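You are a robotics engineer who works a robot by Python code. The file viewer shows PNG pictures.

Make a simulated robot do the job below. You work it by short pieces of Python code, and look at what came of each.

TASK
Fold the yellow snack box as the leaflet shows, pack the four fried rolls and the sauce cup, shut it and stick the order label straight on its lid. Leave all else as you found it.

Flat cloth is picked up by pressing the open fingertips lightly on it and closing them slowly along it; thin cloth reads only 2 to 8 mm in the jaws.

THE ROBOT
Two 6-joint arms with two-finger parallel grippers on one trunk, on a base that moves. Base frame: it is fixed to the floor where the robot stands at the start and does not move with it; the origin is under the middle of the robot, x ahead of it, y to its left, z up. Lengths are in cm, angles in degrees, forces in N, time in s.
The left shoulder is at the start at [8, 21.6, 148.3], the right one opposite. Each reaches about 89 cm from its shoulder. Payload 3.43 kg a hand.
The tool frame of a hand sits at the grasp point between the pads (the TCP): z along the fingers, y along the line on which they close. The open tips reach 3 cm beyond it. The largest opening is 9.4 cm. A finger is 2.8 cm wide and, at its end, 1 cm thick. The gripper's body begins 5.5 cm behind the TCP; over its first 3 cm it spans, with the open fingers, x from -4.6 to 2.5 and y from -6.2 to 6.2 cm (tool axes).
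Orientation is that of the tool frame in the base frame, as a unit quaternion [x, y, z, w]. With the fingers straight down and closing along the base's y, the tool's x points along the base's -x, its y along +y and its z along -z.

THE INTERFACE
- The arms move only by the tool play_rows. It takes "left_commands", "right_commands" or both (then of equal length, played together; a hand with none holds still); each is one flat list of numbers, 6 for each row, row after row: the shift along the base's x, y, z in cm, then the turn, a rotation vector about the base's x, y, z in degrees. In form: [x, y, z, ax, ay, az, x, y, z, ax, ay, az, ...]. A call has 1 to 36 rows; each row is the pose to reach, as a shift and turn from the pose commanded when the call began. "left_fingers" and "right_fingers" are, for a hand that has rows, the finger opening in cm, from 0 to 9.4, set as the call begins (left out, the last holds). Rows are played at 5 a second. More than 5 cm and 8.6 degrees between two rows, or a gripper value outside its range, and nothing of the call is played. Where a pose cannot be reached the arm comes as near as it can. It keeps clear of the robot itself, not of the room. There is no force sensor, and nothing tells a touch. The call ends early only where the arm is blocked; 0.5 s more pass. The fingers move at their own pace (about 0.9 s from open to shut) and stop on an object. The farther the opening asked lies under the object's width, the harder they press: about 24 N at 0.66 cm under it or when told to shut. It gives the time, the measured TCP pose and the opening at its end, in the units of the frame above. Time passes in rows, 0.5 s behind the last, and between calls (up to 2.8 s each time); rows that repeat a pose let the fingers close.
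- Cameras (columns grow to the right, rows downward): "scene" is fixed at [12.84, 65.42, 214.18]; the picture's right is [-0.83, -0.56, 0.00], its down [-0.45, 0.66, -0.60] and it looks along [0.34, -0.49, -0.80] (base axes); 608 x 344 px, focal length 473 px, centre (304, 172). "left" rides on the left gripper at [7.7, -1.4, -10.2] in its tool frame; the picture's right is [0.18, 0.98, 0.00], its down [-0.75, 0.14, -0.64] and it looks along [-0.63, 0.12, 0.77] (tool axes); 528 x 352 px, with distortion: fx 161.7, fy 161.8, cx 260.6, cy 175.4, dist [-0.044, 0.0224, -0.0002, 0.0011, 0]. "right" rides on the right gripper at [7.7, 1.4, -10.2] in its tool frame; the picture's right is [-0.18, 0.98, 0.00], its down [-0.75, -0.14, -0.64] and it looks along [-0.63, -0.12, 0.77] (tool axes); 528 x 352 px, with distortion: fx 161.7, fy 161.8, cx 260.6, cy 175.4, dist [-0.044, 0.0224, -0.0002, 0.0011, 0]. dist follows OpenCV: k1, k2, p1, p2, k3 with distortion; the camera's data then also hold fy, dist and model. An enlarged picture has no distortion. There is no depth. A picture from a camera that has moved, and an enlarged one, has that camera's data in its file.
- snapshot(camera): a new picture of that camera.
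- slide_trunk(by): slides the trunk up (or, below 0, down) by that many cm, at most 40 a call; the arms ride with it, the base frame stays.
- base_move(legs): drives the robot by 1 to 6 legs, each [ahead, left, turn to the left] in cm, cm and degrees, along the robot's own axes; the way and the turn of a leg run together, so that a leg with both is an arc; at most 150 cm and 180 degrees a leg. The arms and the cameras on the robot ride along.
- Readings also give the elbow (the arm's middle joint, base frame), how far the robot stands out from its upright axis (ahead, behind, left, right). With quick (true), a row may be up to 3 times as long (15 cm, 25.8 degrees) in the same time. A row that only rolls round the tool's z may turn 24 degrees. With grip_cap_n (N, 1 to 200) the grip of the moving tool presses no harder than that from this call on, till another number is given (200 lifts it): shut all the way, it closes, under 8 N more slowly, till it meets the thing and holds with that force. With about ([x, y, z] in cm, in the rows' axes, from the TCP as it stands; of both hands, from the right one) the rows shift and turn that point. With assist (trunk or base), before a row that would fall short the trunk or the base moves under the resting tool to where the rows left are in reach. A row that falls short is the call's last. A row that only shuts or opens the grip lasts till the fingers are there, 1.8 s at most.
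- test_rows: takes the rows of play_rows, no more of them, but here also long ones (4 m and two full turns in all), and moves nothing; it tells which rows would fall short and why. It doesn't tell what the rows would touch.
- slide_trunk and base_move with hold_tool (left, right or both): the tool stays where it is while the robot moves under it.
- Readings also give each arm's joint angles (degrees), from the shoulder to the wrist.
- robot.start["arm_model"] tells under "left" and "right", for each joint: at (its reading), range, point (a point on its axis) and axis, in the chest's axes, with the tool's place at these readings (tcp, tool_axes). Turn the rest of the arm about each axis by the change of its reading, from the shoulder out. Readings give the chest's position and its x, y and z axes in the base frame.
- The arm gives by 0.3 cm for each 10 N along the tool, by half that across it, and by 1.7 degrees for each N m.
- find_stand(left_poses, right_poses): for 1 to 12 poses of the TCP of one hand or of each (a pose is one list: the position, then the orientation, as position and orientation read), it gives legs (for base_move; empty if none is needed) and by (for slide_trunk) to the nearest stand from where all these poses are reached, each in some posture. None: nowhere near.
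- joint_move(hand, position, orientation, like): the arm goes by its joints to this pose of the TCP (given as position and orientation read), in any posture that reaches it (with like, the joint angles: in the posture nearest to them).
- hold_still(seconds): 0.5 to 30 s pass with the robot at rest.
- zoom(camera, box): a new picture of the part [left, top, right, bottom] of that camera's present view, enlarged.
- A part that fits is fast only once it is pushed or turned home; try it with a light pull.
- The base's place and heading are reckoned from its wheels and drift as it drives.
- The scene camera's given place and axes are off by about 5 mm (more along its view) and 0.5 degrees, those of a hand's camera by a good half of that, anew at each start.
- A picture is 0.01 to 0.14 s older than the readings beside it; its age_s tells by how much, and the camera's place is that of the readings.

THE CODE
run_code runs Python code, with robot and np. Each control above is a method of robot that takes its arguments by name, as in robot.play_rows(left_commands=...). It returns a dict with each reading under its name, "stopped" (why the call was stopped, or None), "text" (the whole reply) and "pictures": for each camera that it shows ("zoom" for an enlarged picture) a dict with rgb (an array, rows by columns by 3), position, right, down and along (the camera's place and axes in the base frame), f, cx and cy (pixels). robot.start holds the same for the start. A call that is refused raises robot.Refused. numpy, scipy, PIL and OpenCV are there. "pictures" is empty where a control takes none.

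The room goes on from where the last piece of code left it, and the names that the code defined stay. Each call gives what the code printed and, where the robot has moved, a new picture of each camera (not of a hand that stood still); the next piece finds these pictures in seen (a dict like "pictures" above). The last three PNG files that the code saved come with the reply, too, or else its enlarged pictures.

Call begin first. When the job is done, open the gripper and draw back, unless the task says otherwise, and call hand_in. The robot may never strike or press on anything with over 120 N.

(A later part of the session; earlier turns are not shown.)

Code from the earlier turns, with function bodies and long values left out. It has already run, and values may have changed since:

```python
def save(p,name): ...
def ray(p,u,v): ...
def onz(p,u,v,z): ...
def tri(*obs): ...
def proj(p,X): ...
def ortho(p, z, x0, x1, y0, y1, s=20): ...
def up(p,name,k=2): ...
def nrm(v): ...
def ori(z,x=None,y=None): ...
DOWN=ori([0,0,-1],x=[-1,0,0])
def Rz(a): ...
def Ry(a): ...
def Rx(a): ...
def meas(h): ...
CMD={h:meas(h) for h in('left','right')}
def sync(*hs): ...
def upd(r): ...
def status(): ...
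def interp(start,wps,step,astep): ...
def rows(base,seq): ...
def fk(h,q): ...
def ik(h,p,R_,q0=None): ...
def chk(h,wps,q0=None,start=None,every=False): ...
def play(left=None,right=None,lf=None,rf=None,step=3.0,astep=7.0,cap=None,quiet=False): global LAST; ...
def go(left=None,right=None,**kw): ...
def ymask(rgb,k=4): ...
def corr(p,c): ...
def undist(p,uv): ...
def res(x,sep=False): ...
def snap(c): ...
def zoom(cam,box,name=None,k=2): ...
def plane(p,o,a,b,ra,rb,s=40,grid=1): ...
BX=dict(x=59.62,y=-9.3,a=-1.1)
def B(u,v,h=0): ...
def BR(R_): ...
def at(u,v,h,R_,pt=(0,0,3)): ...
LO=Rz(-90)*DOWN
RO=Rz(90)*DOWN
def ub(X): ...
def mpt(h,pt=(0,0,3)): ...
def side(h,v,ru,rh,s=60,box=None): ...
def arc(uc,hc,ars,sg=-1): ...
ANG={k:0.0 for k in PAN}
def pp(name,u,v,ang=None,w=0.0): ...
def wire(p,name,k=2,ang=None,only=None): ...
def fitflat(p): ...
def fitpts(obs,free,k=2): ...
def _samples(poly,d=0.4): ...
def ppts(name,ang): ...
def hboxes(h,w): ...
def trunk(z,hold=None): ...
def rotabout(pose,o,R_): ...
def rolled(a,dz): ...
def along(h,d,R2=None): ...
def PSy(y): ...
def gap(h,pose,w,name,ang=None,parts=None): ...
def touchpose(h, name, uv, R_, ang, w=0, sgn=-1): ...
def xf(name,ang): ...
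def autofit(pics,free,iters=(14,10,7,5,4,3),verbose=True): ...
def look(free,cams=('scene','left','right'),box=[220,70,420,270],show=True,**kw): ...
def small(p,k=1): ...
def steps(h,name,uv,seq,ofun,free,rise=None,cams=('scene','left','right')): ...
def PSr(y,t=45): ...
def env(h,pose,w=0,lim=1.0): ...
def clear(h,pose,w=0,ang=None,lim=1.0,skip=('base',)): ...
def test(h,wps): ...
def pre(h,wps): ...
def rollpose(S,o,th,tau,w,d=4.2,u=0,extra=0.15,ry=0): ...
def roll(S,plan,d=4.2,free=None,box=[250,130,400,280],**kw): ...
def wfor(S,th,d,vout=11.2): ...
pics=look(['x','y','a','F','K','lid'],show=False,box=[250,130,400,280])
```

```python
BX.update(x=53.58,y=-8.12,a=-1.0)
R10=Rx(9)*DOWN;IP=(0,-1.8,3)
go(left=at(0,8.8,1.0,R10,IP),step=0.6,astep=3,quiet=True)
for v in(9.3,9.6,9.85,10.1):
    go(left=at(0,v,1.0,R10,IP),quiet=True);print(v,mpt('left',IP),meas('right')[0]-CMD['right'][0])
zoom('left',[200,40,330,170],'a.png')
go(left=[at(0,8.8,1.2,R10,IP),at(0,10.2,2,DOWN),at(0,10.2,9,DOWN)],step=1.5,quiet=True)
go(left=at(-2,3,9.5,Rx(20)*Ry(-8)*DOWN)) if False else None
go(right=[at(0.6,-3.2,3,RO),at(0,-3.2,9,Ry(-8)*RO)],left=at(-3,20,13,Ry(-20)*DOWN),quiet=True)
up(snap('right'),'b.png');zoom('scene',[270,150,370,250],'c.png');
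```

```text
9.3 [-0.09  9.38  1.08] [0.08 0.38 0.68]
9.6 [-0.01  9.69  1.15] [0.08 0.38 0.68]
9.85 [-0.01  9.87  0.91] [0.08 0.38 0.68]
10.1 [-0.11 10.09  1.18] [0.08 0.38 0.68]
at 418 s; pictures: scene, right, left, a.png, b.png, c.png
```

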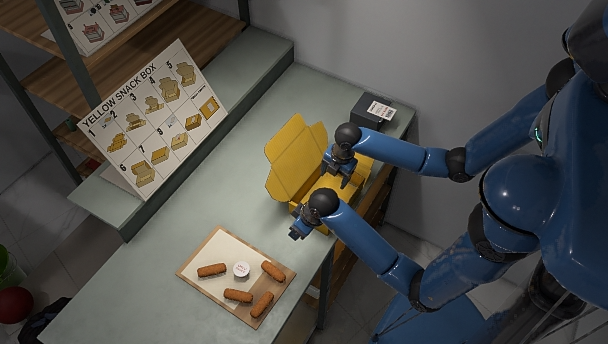

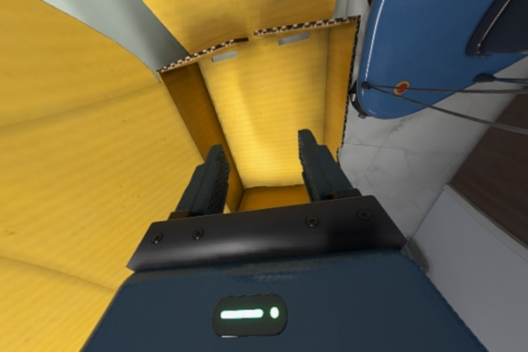

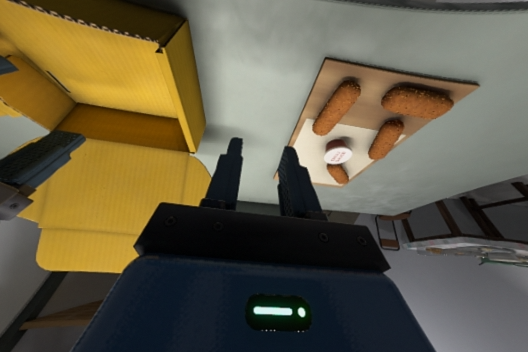

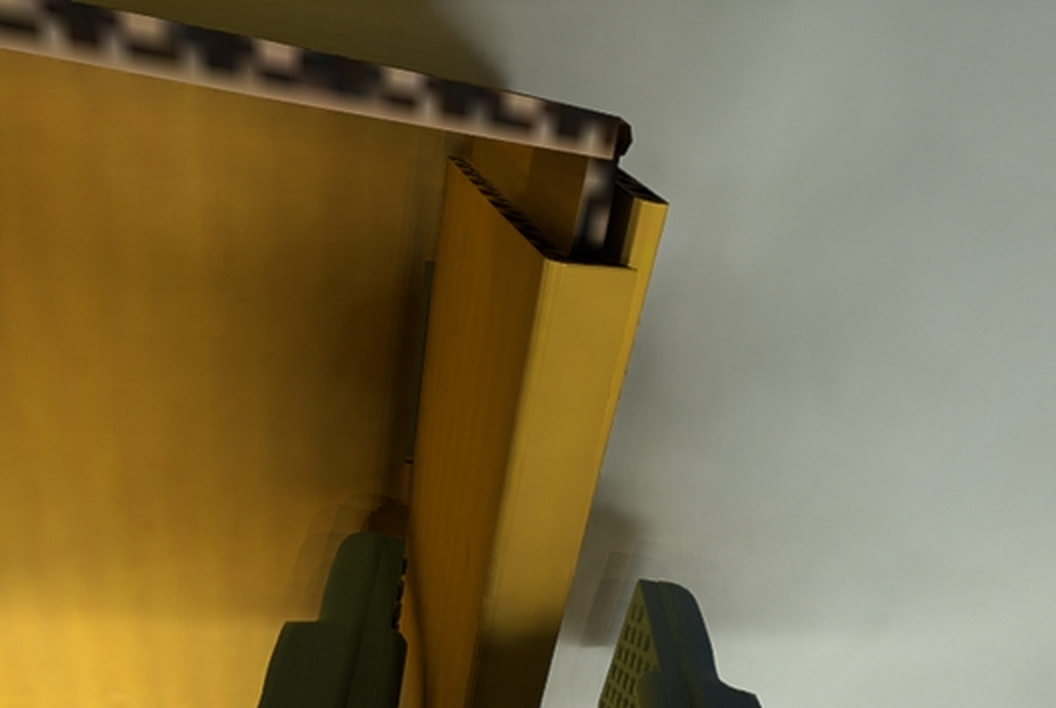

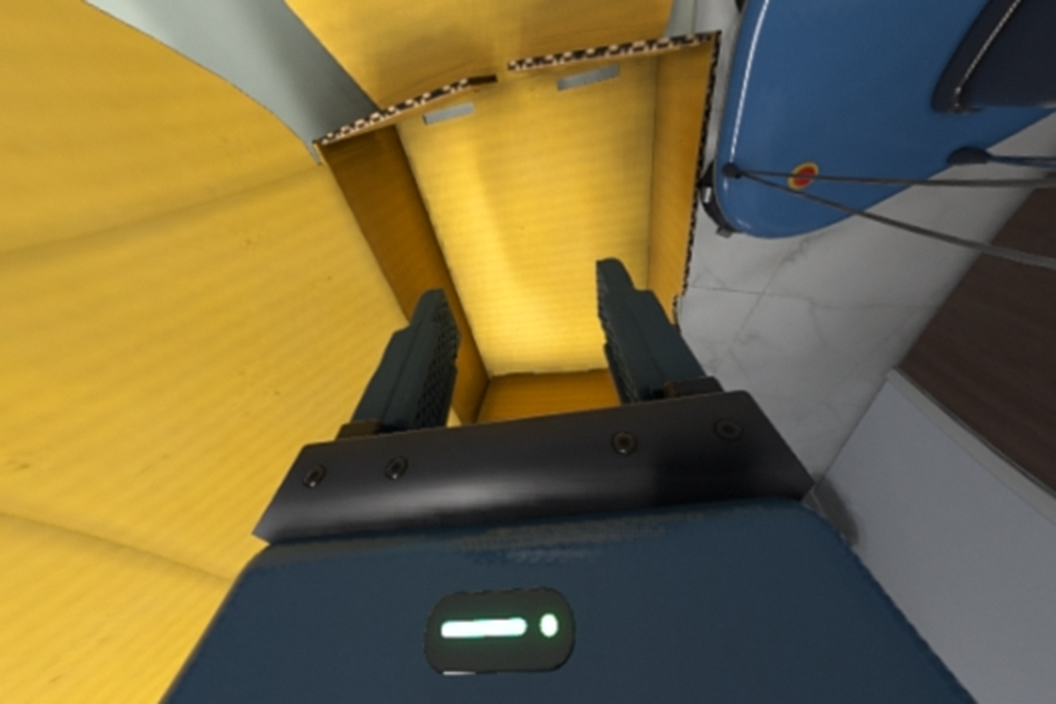

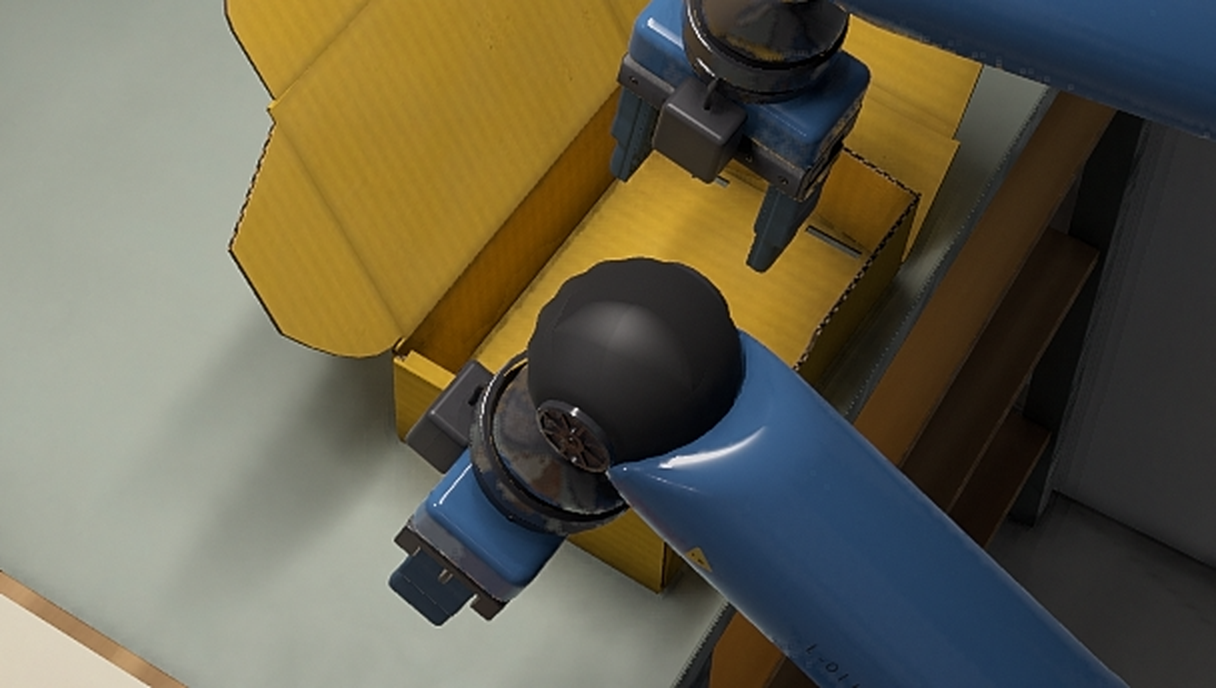

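```python
p=zoom('right',[225,160,325,226]);p['rgb']=255*(p['rgb']/255.)**0.7;up(p,'a.png')
pics=look(['x','y','a','F','K','lid','oR','fR','kR','oL'],show=False,box=[235,90,435,290]);wire(pics[1],'b.png');wire(pics[2],'c.png')
```

```text
{'x': 53.53, 'y': -8.04, 'a': -0.61, 'F': 85.11, 'K': 86.35, 'lid': -26.87, 'oR': 50.4, 'fR': 82.06, 'kR': 85.27, 'oL': 90.21} med 0.60 [277, 265, 256]
at 418 s; pictures: a.png, b.png, c.png
```

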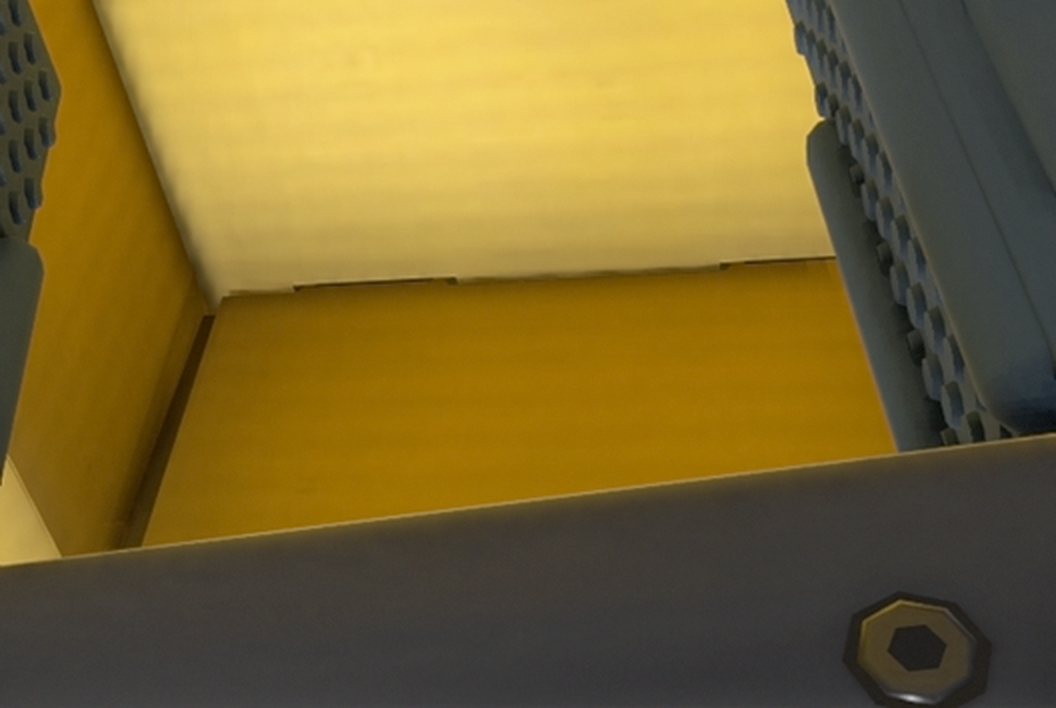

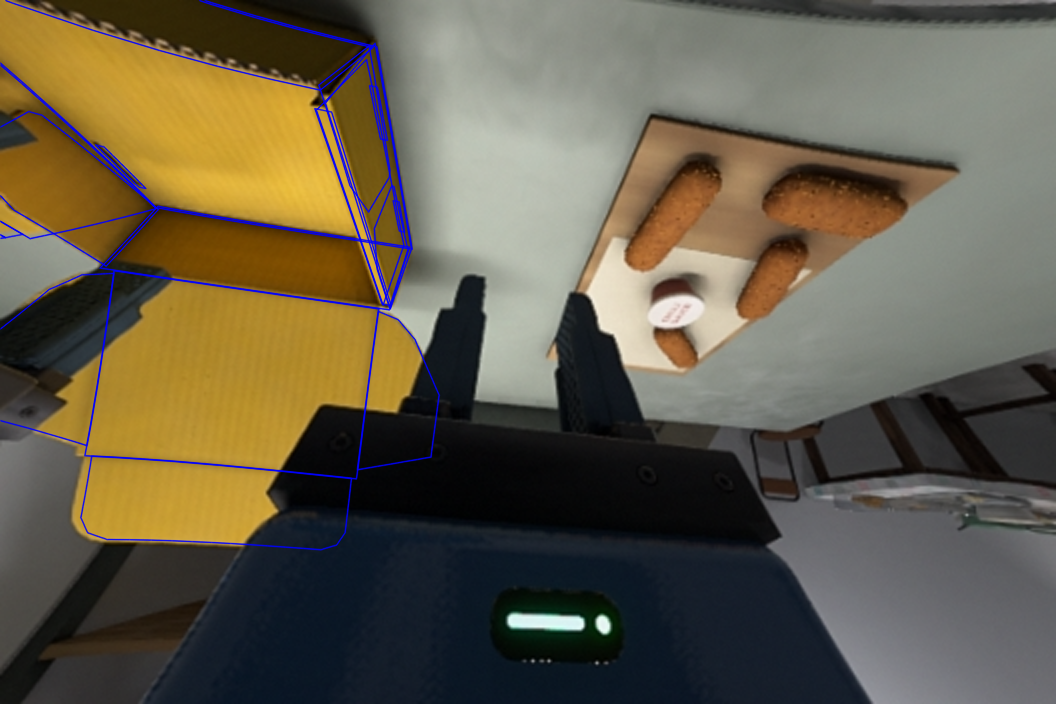

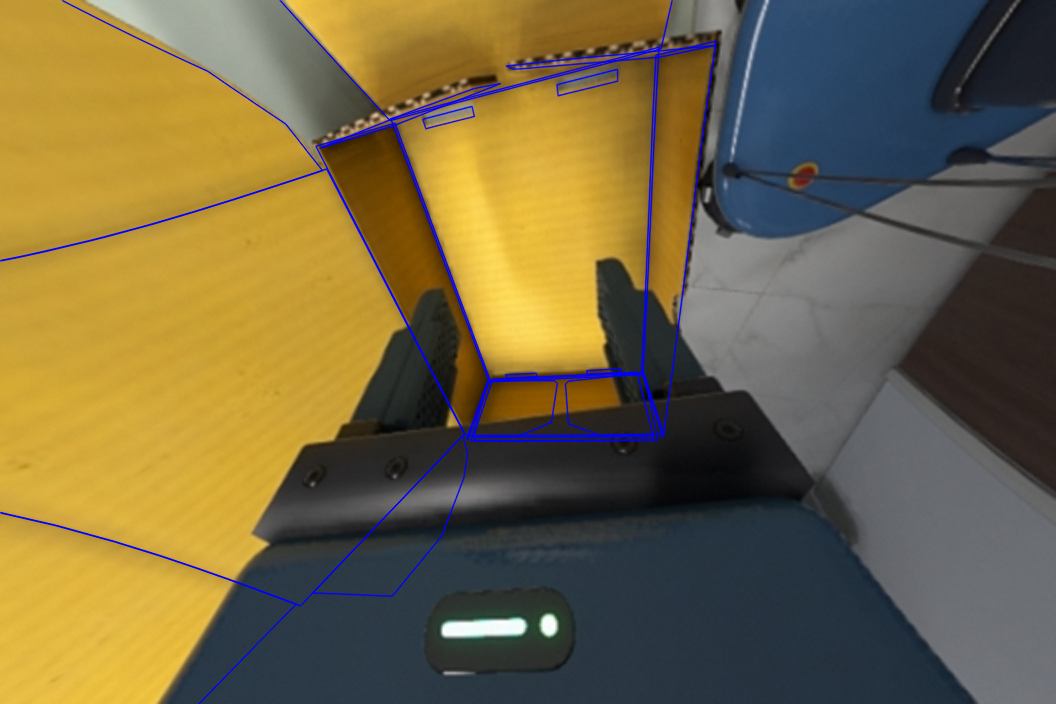

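```python
x0,_=rollpose('R',48,0,48,0)
app=[at(-2,-8,15,Ry(-15)*Rz(45)*DOWN),at(-3,-22,17,Ry(-20)*Rx(20)*DOWN),(x0[0]+[0,-3,2],x0[1])]
print([clear('right',x_,0) for x_ in app+[x0]])
go(right=app,rf=0,quiet=True)
go(left=[at(0,10,11,Ry(-10)*Rz(-50)*DOWN),at(0.6,3.2,8,LO)],quiet=True);go(left=at(0.6,3.2,2,LO),lf=6.5,quiet=True)
go(left=at(0.6,3.2,-0.4,LO),step=0.8)
look(['x','y','a','F','K','lid','oR'],show=False,box=[270,100,420,250])
PLAN=[(48,0,48,0),(57,8,43,0),(65,10,39,1.8),(73,12,35,3.7),(82,14,30,5.6),(90,26,22,5.6),(90,45,15,5.6),(90,60,10,5.6),(90,75,5,5.6),(90,90,3,5.6),(90,103,2,5.25),(90,116,1,4.8)]
pics=roll('R',PLAN,box=[270,100,420,250],free=['x','y','a','oR','iR','F','K','lid'])
zoom('right',[180,30,370,220],'c.png');
```

```text
[[], [], [], ['tip+/iR 0.6', 'fin+/iR 0.8']]
left [54.14 -4.57 87.29] err [-0.03  0.27  0.69] rot 0.3 w 6.58 q [-21.  26.   0.  61.   0. -86. -70.]
right [ 53.16 -32.4   95.98] err [-0.14  0.35 -0.07] rot 0.1 w 0.0 q [  21.   23.    0.   68.   46. -106.  -13.]
{'x': 53.73, 'y': -8.02, 'a': -0.63, 'F': 86.82, 'K': 85.17, 'lid': -24.46, 'oR': 50.07} med 0.50 [390, 129, 401]
48 0 [-0.    0.1   0.07] 0.0 {'x': 53.7, 'y': -8.01, 'a': -0.61, 'oR': 50.54, 'iR': -2.55, 'F': 87.37, 'K': 85.26, 'lid': -24.61} med 0.50 [374, 128, 386]
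57 8 [ 0.01 -0.04 -0.04] 0.0 {'x': 53.68, 'y': -8.0, 'a': -0.57, 'oR': 59.79, 'iR': -2.67, 'F': 86.69, 'K': 84.11, 'lid': -22.63} med 0.52 [369, 125, 344]
65 10 [-0.01 -0.01 -0.14] 1.81 {'x': 53.69, 'y': -8.0, 'a': -0.63, 'oR': 67.94, 'iR': -1.55, 'F': 86.55, 'K': 85.0, 'lid': -24.12} med 0.53 [362, 118, 328]
73 12 [-0.06 -0.02  0.04] 3.67 {'x': 53.66, 'y': -8.0, 'a': -0.63, 'oR': 75.76, 'iR': 1.23, 'F': 86.17, 'K': 84.99, 'lid': -24.18} med 0.55 [354, 119, 339]
82 14 [-0.13  0.01  0.09] 5.58 {'x': 53.6, 'y': -8.01, 'a': -0.73, 'oR': 85.02, 'iR': 2.94, 'F': 86.66, 'K': 83.31, 'lid': -21.81} med 0.67 [365, 125, 341]
90 26 [-0.03 -0.01 -0.06] 5.52 {'x': 53.6, 'y': -8.01, 'a': -0.76, 'oR': 87.21, 'iR': 21.87, 'F': 86.91, 'K': 84.37, 'lid': -23.69} med 0.54 [348, 128, 285]
90 45 [-0.1   0.02 -0.02] 5.52 {'x': 53.69, 'y': -8.02, 'a': -0.65, 'oR': 88.42, 'iR': 24.85, 'F': 86.18, 'K': 84.61, 'lid': -23.62} med 0.53 [333, 130, 276]
90 60 [-0.08  0.17  0.09] 5.54 {'x': 53.66, 'y': -8.0, 'a': -0.63, 'oR': 89.95, 'iR': 30.78, 'F': 86.3, 'K': 83.71, 'lid': -22.18} med 0.56 [329, 122, 226]
90 75 [-0.01  0.2   0.12] 5.53 {'x': 53.71, 'y': -8.01, 'a': -0.64, 'oR': 89.29, 'iR': 38.68, 'F': 86.25, 'K': 84.8, 'lid': -23.88} med 0.52 [323, 129, 173]
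90 90 [-0.08  0.02  0.04] 5.59 {'x': 53.65, 'y': -8.01, 'a': -0.69, 'oR': 88.28, 'iR': 40.01, 'F': 86.81, 'K': 84.42, 'lid': -23.6} med 0.52 [339, 127, 157]
90 103 [0.08 0.12 0.04] 5.32 {'x': 53.71, 'y': -8.01, 'a': -0.73, 'oR': 87.49, 'iR': 41.11, 'F': 85.9, 'K': 84.82, 'lid': -23.99} med 0.48 [345, 127, 141]
90 116 [-0.22  0.18  0.05] 4.87 {'x': 53.66, 'y': -8.01, 'a': -0.77, 'oR': 86.93, 'iR': 49.45, 'F': 86.16, 'K': 84.39, 'lid': -23.56} med 0.51 [346, 124, 123]
at 442 s; pictures: scene, right, left, a.png, b.png, c.png
```

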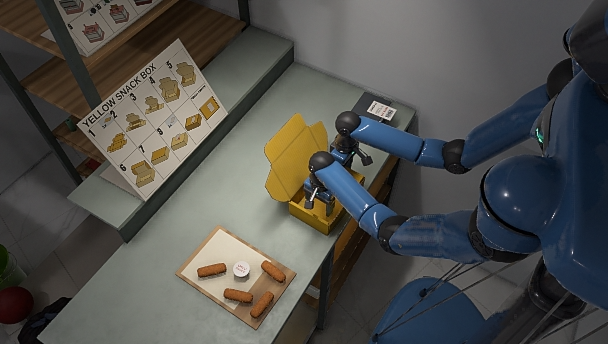

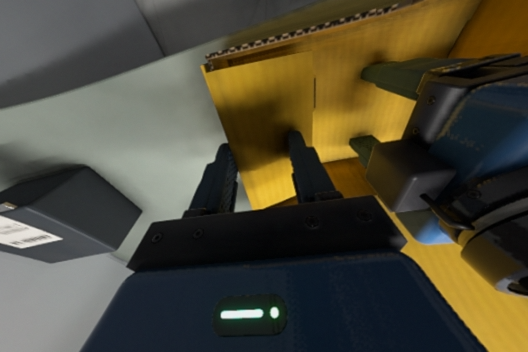

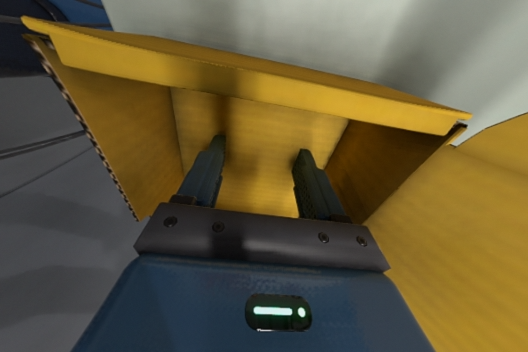

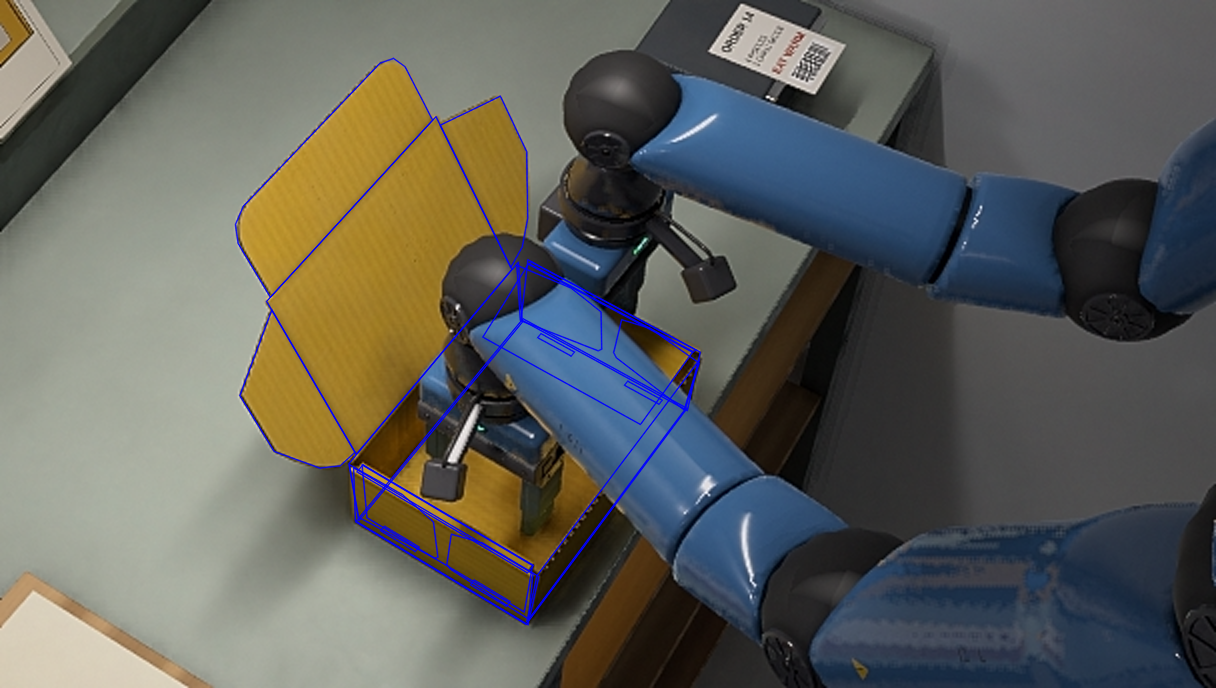

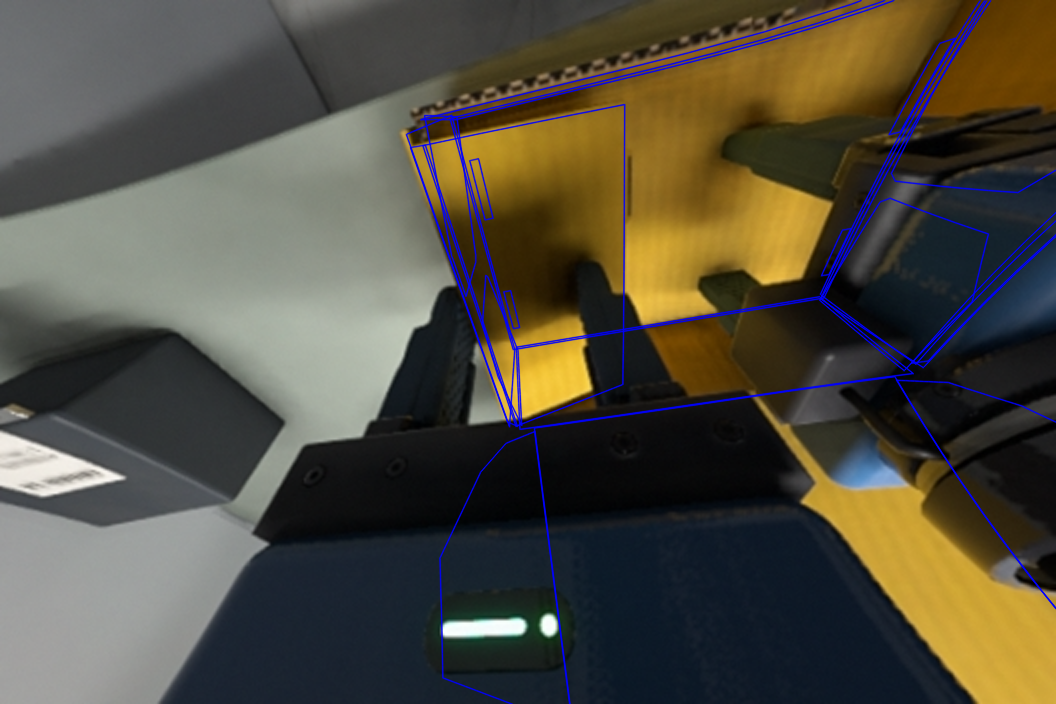

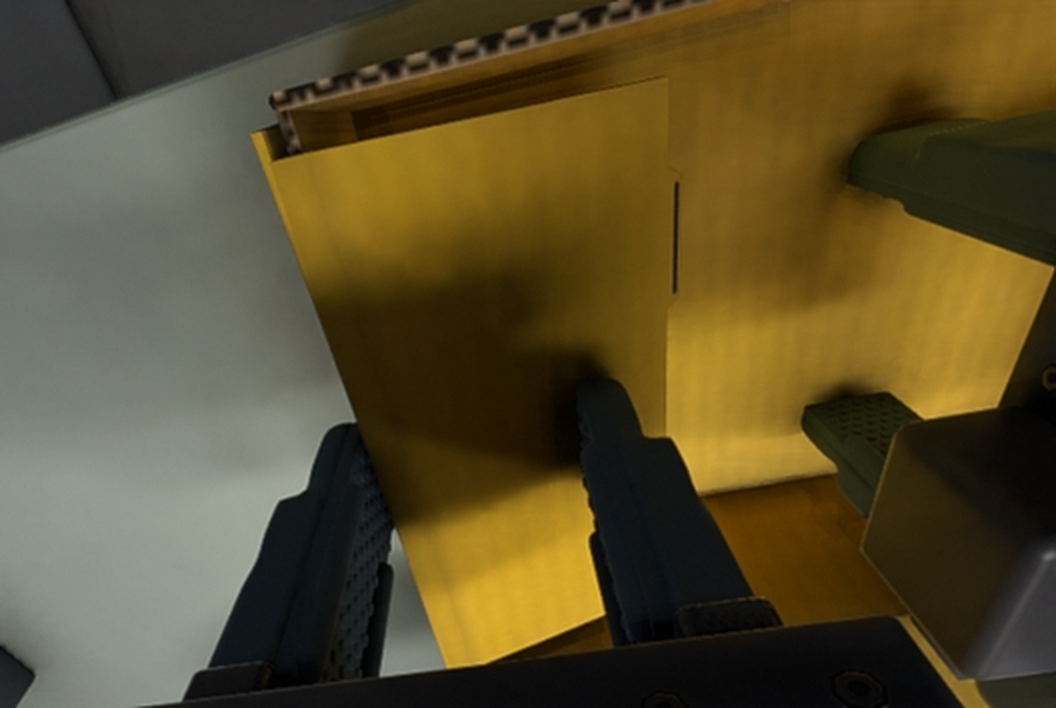

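```python
import inspect
status()
print(BX,ANG)
p=zoom('scene',[230,60,480,300],'z.png')
```

```text
left [54.14 -4.58 87.29] err [-0.03  0.26  0.69] rot 0.3 w 6.58 q [-21.  26.   0.  61.   0. -86. -70.]
right [ 53.38 -16.93  92.94] err [-0.22  0.18  0.05] rot 0.1 w 4.87 q [-15.  21.   0.  78.   1. -99.  16.]
{'x': 53.65897099462106, 'y': -8.007514910603076, 'a': -0.7697158796239704} {'base': 0.0, 'F': 86.16140745376718, 'K': 84.3884218959915, 'lid': -23.5567171392575, 'tuck': -1.1664201661792541, 'fL': 90, 'kL': 90, 'oL': 90.21456403592374, 'sL': 90, 'iL': 90, 'eL': 8.738800639964264, 'fR': 82.05949359170349, 'kR': 85.27421831857518, 'oR': 86.92652326868208, 'sR': 58.0, 'iR': 49.4510214185615, 'eR': 1.9200223449170184}
at 442 s; pictures: z.png
```

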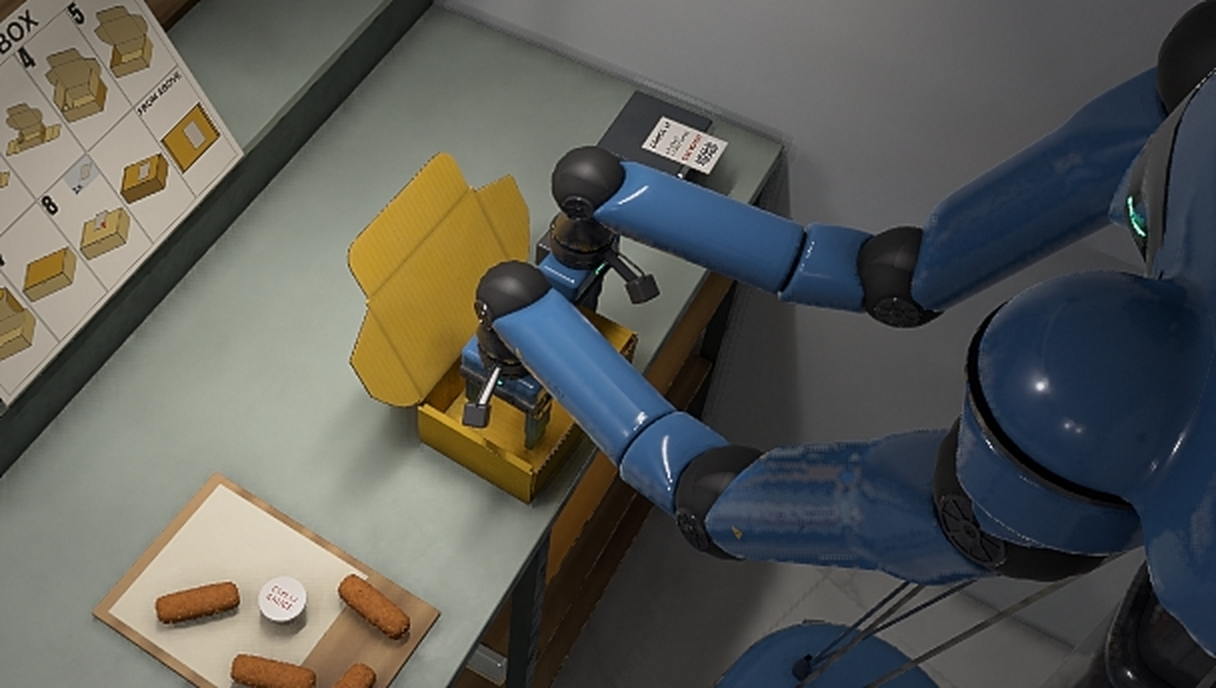

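```python
print(ub(mpt('right',(0,0,3))))
for th,d in[(128,4.3),(140,4.4),(151,4.5),(161,4.6)]:
    w=wfor('R',th,d);x_,a=rollpose('R',90,th,0,w,d=d);print(th,w,ub(x_[0]+x_[1].apply([0,0,3])))
for th,d in[(128,4.3),(140,4.4)]:
    pics=roll('R',[(90,th,0,wfor('R',th,d))],d=d,box=[270,100,420,250],free=['x','y','a','oR','sR','iR','F','K','lid'])
up(pics[1],'c.png')
```

```text
[-53.8   -1.59 -78.06]
128 4.28 [ 0.   -9.06  5.02]
140 3.93 [ 0.   -9.24  4.26]
151 3.39 [-0.   -9.51  3.54]
161 2.8 [-0.   -9.8   2.98]
90 128 [0.03 0.   0.14] 4.33 {'x': 53.72, 'y': -8.01, 'a': -0.69, 'oR': 88.1, 'sR': 64.48, 'iR': 55.25, 'F': 85.77, 'K': 84.98, 'lid': -24.18} med 0.53 [341, 119, 111]
90 140 [-0.05 -0.01  0.25] 4.0 {'x': 53.72, 'y': -8.01, 'a': -0.65, 'oR': 84.03, 'sR': 66.25, 'iR': 70.78, 'F': 86.3, 'K': 84.92, 'lid': -24.06} med 0.51 [354, 127, 116]
at 444 s; pictures: scene, right, a.png, b.png, c.png
```

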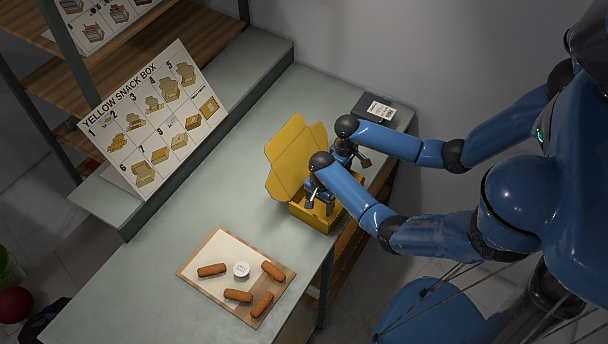

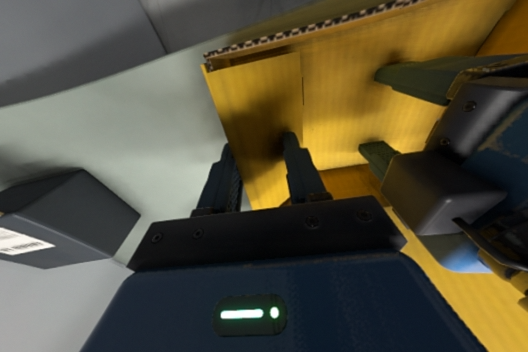

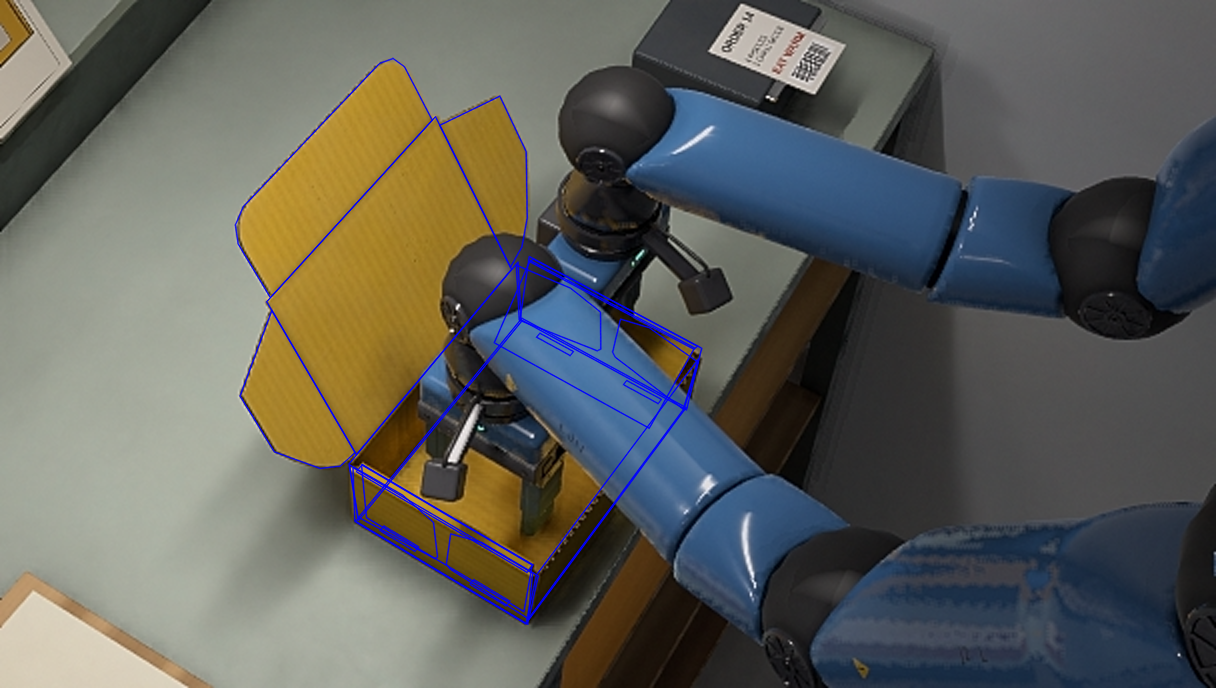

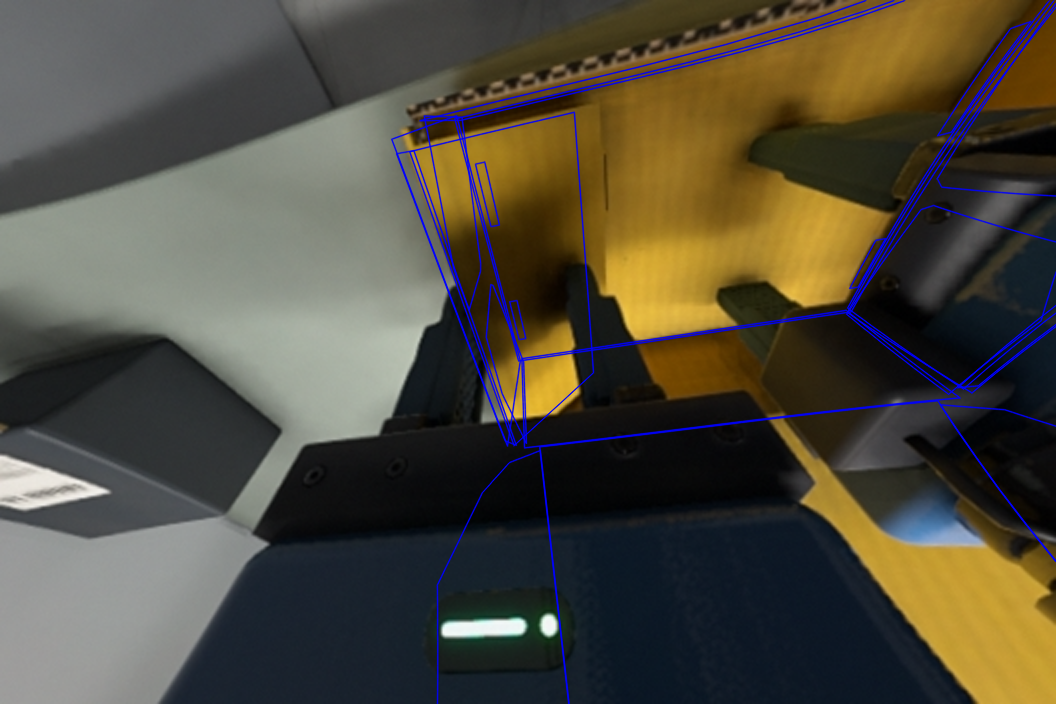

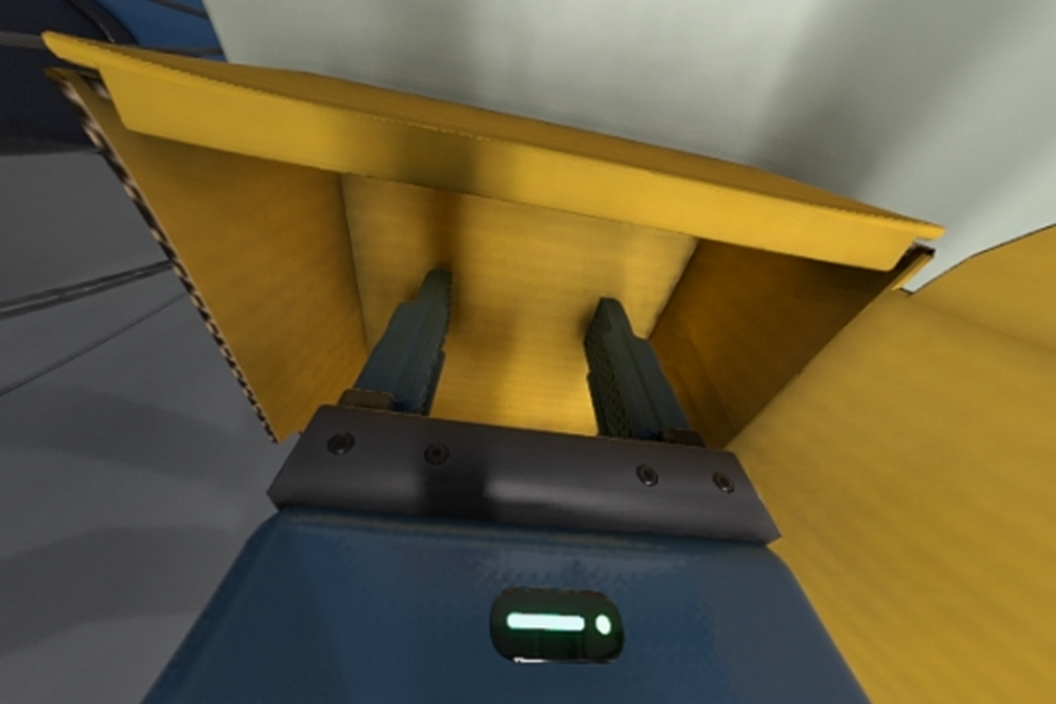

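```python
for th,d in[(151,4.5),(161,4.6)]:
    pics=roll('R',[(90,th,0,wfor('R',th,d))],d=d,box=[270,100,420,250],free=['x','y','a','F','K','lid'])
up(pics[2],'c.png');status()
```

```text
90 151 [-0.01 -0.08  0.77] 3.46 {'x': 53.69, 'y': -8.0, 'a': -0.68, 'F': 86.24, 'K': 84.61, 'lid': -23.7} med 0.52 [342, 124, 121]
90 161 [ 0.   -0.29  1.35] 2.27 {'x': 53.69, 'y': -7.93, 'a': -0.87, 'F': 86.32, 'K': 84.86, 'lid': -24.02} med 0.55 [343, 121, 112]
left [53.99 -4.73 87.25] err [-0.18  0.11  0.65] rot 0.4 w 6.48 q [-21.  26.   0.  60.   0. -86. -70.]
right [ 53.58 -18.09  91.33] err [ 0.   -0.29  1.35] rot 0.6 w 2.27 q [-14.  21.   0.  75.  -1. -96.  15.]
at 446 s; pictures: scene, right, a.png, b.png, c.png
```

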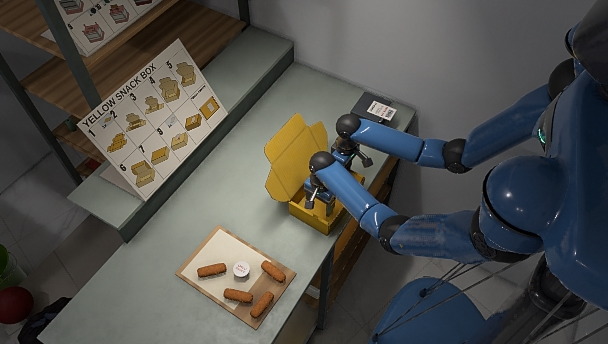

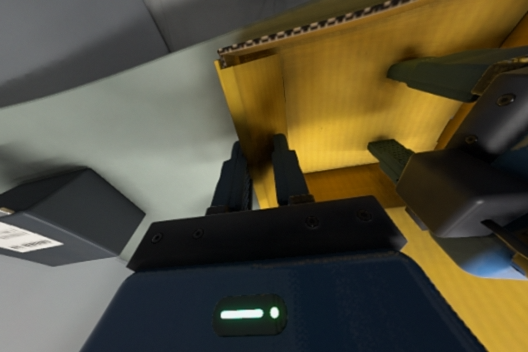

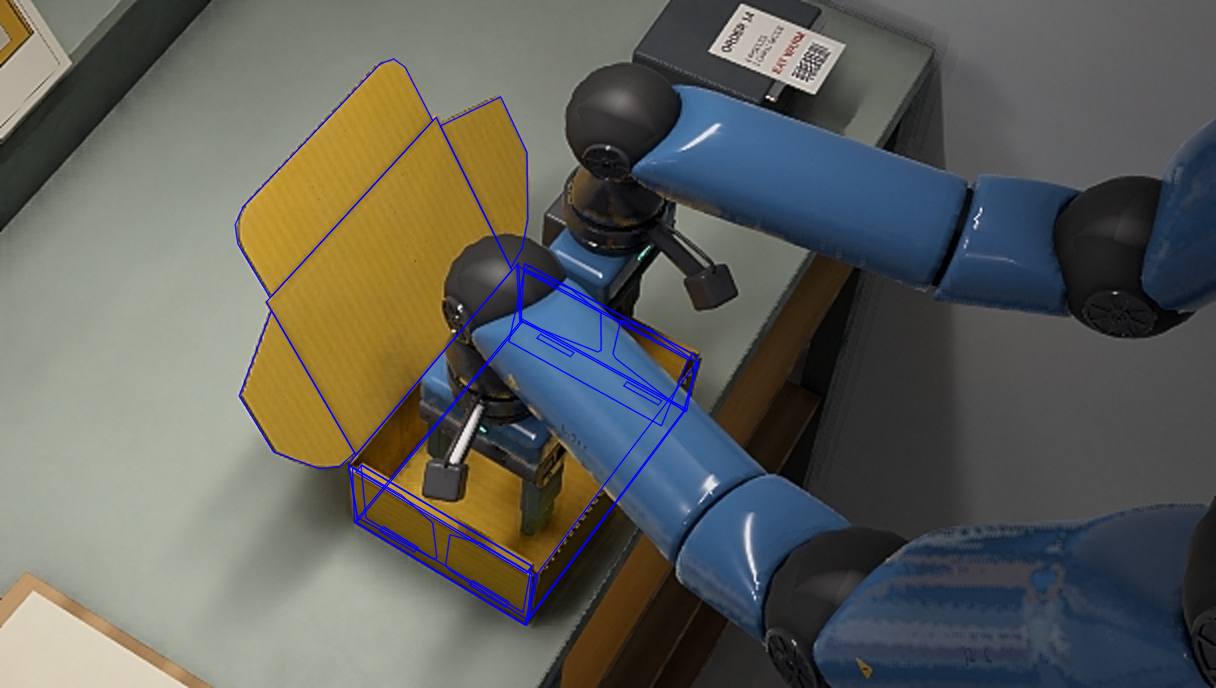

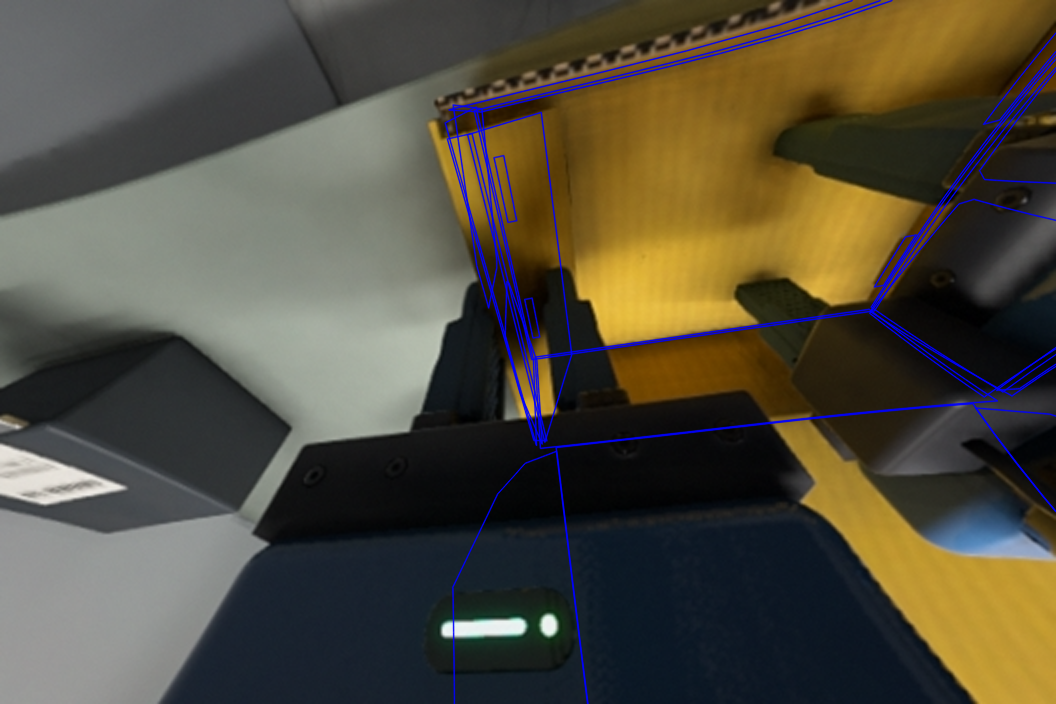

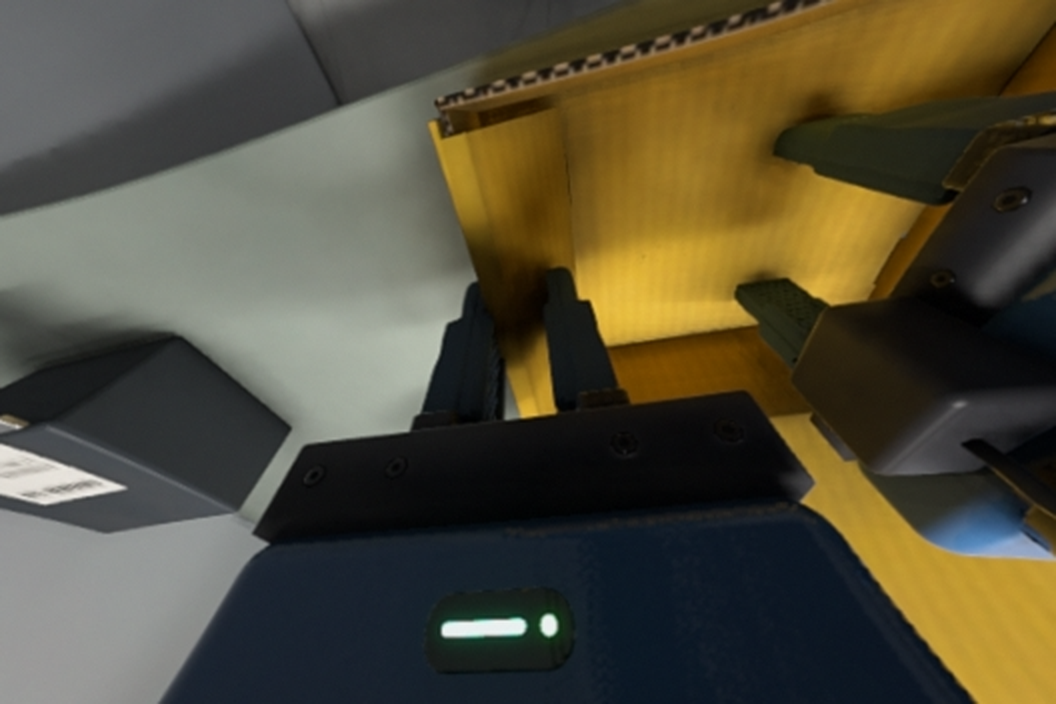

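```python
go(right=at(0,-9.75,4.0,DOWN),rf=3.1,step=0.5)
p=zoom('right',[170,20,340,230],'a.png')
go(right=at(0,-9.75,3.0,DOWN),step=0.4)
p=zoom('right',[170,20,340,230],'b.png')
```

```text
left [54.   -4.72 87.24] err [-0.17  0.12  0.64] rot 0.2 w 6.5 q [-21.  26.   0.  61.   0. -87. -70.]
right [ 53.65 -17.68  91.41] err [0.11 0.   0.41] rot 0.5 w 3.1 q [-15.  21.   0.  76.  -0. -96.  15.]
left [53.99 -4.72 87.24] err [-0.18  0.12  0.64] rot 0.2 w 6.47 q [-21.  26.   0.  60.   0. -86. -70.]
right [ 53.65 -17.66  91.38] err [0.11 0.02 1.38] rot 0.9 w 3.16 q [-15.  21.   0.  75.  -1. -96.  15.]
at 448 s; pictures: scene, right, a.png, b.png
```

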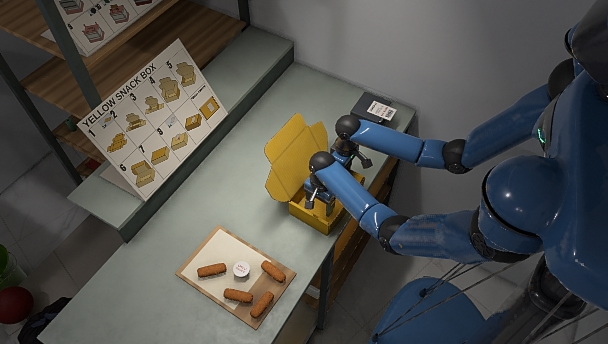

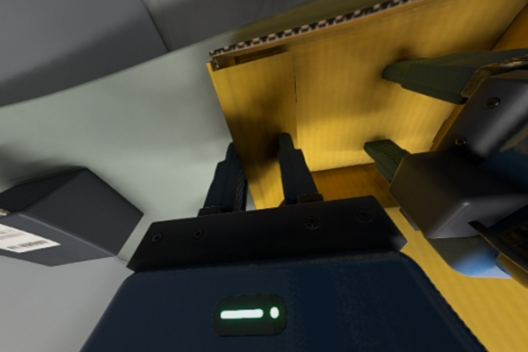

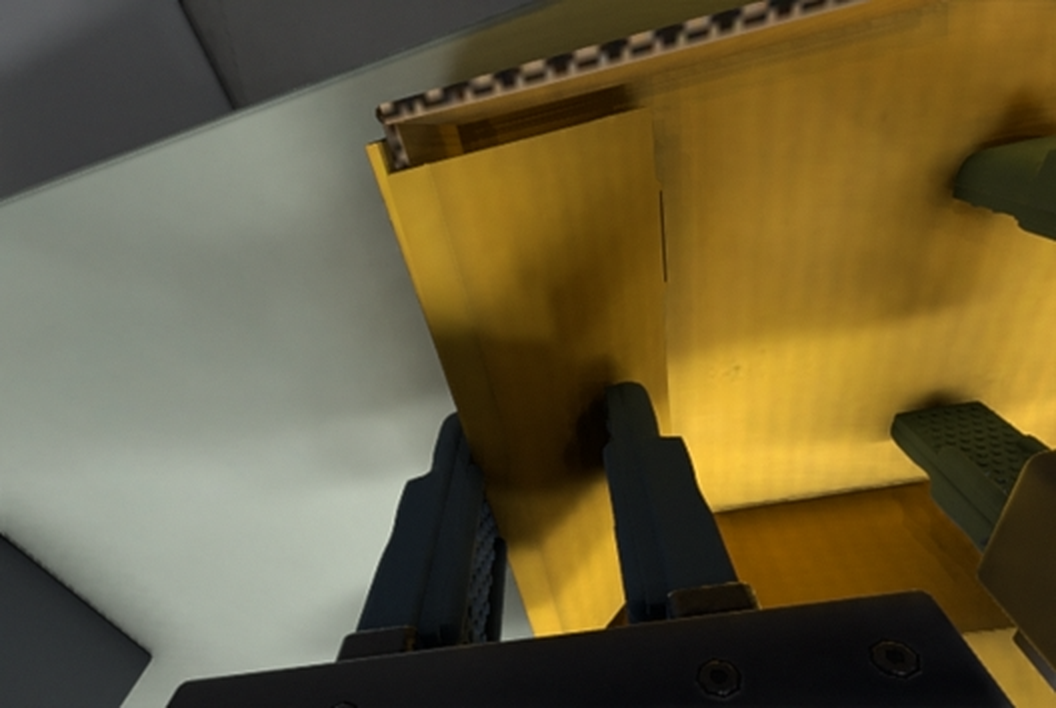

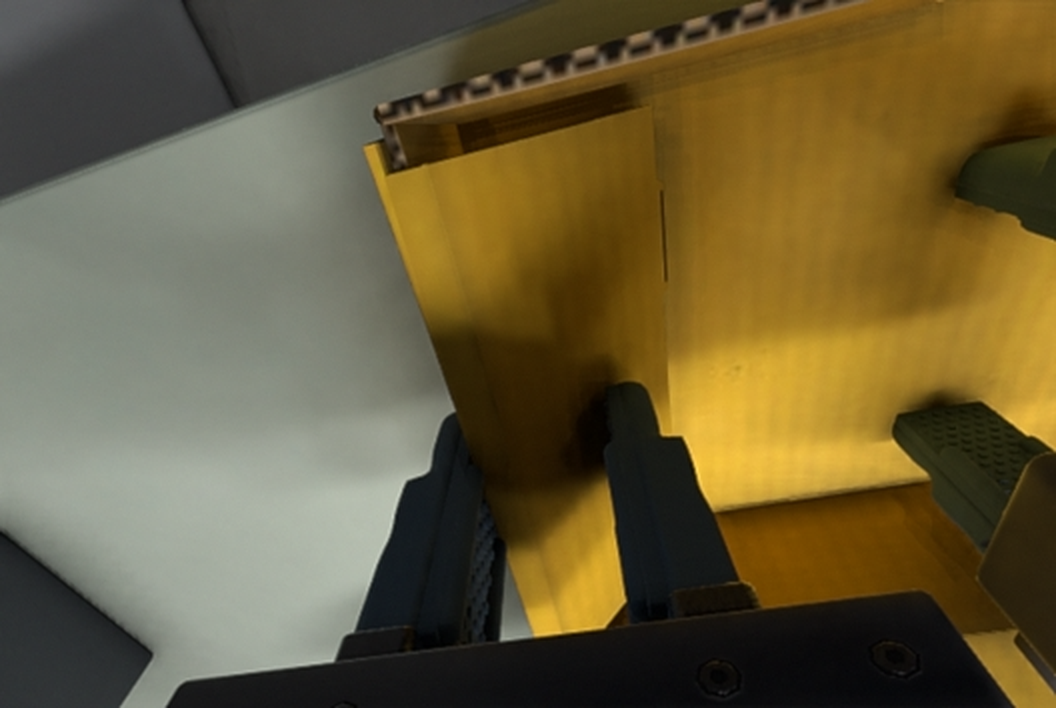

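```python
OP=(0,-1.55,3)
go(right=[at(0,-9.75,4.8,DOWN)],step=0.5,quiet=True)
go(right=[at(0,-11.1,4.7,Rx(11)*DOWN,OP)],step=0.4,astep=3)
p=zoom('right',[170,20,340,230],'a.png')
go(right=[at(0,-11.1,3.6,Rx(11)*DOWN,OP)],step=0.3)
p=zoom('right',[170,20,340,230],'b.png')
```

```text
left [54.01 -4.72 87.24] err [-0.16  0.12  0.64] rot 0.2 w 6.5 q [-21.  26.   0.  61.   0. -87. -70.]
right [ 53.66 -18.27  92.05] err [ 0.13 -0.19  0.11] rot 0.6 w 3.13 q [-10.  19.   0.  79.  10. -96.  12.]
left [54.01 -4.72 87.24] err [-0.16  0.12  0.64] rot 0.2 w 6.5 q [-21.  26.   0.  61.   0. -86. -70.]
right [ 53.49 -18.26  91.3 ] err [-0.04 -0.18  0.46] rot 0.5 w 3.18 q [-10.  19.   0.  77.  10. -95.  11.]
at 452 s; pictures: scene, right, a.png, b.png
```

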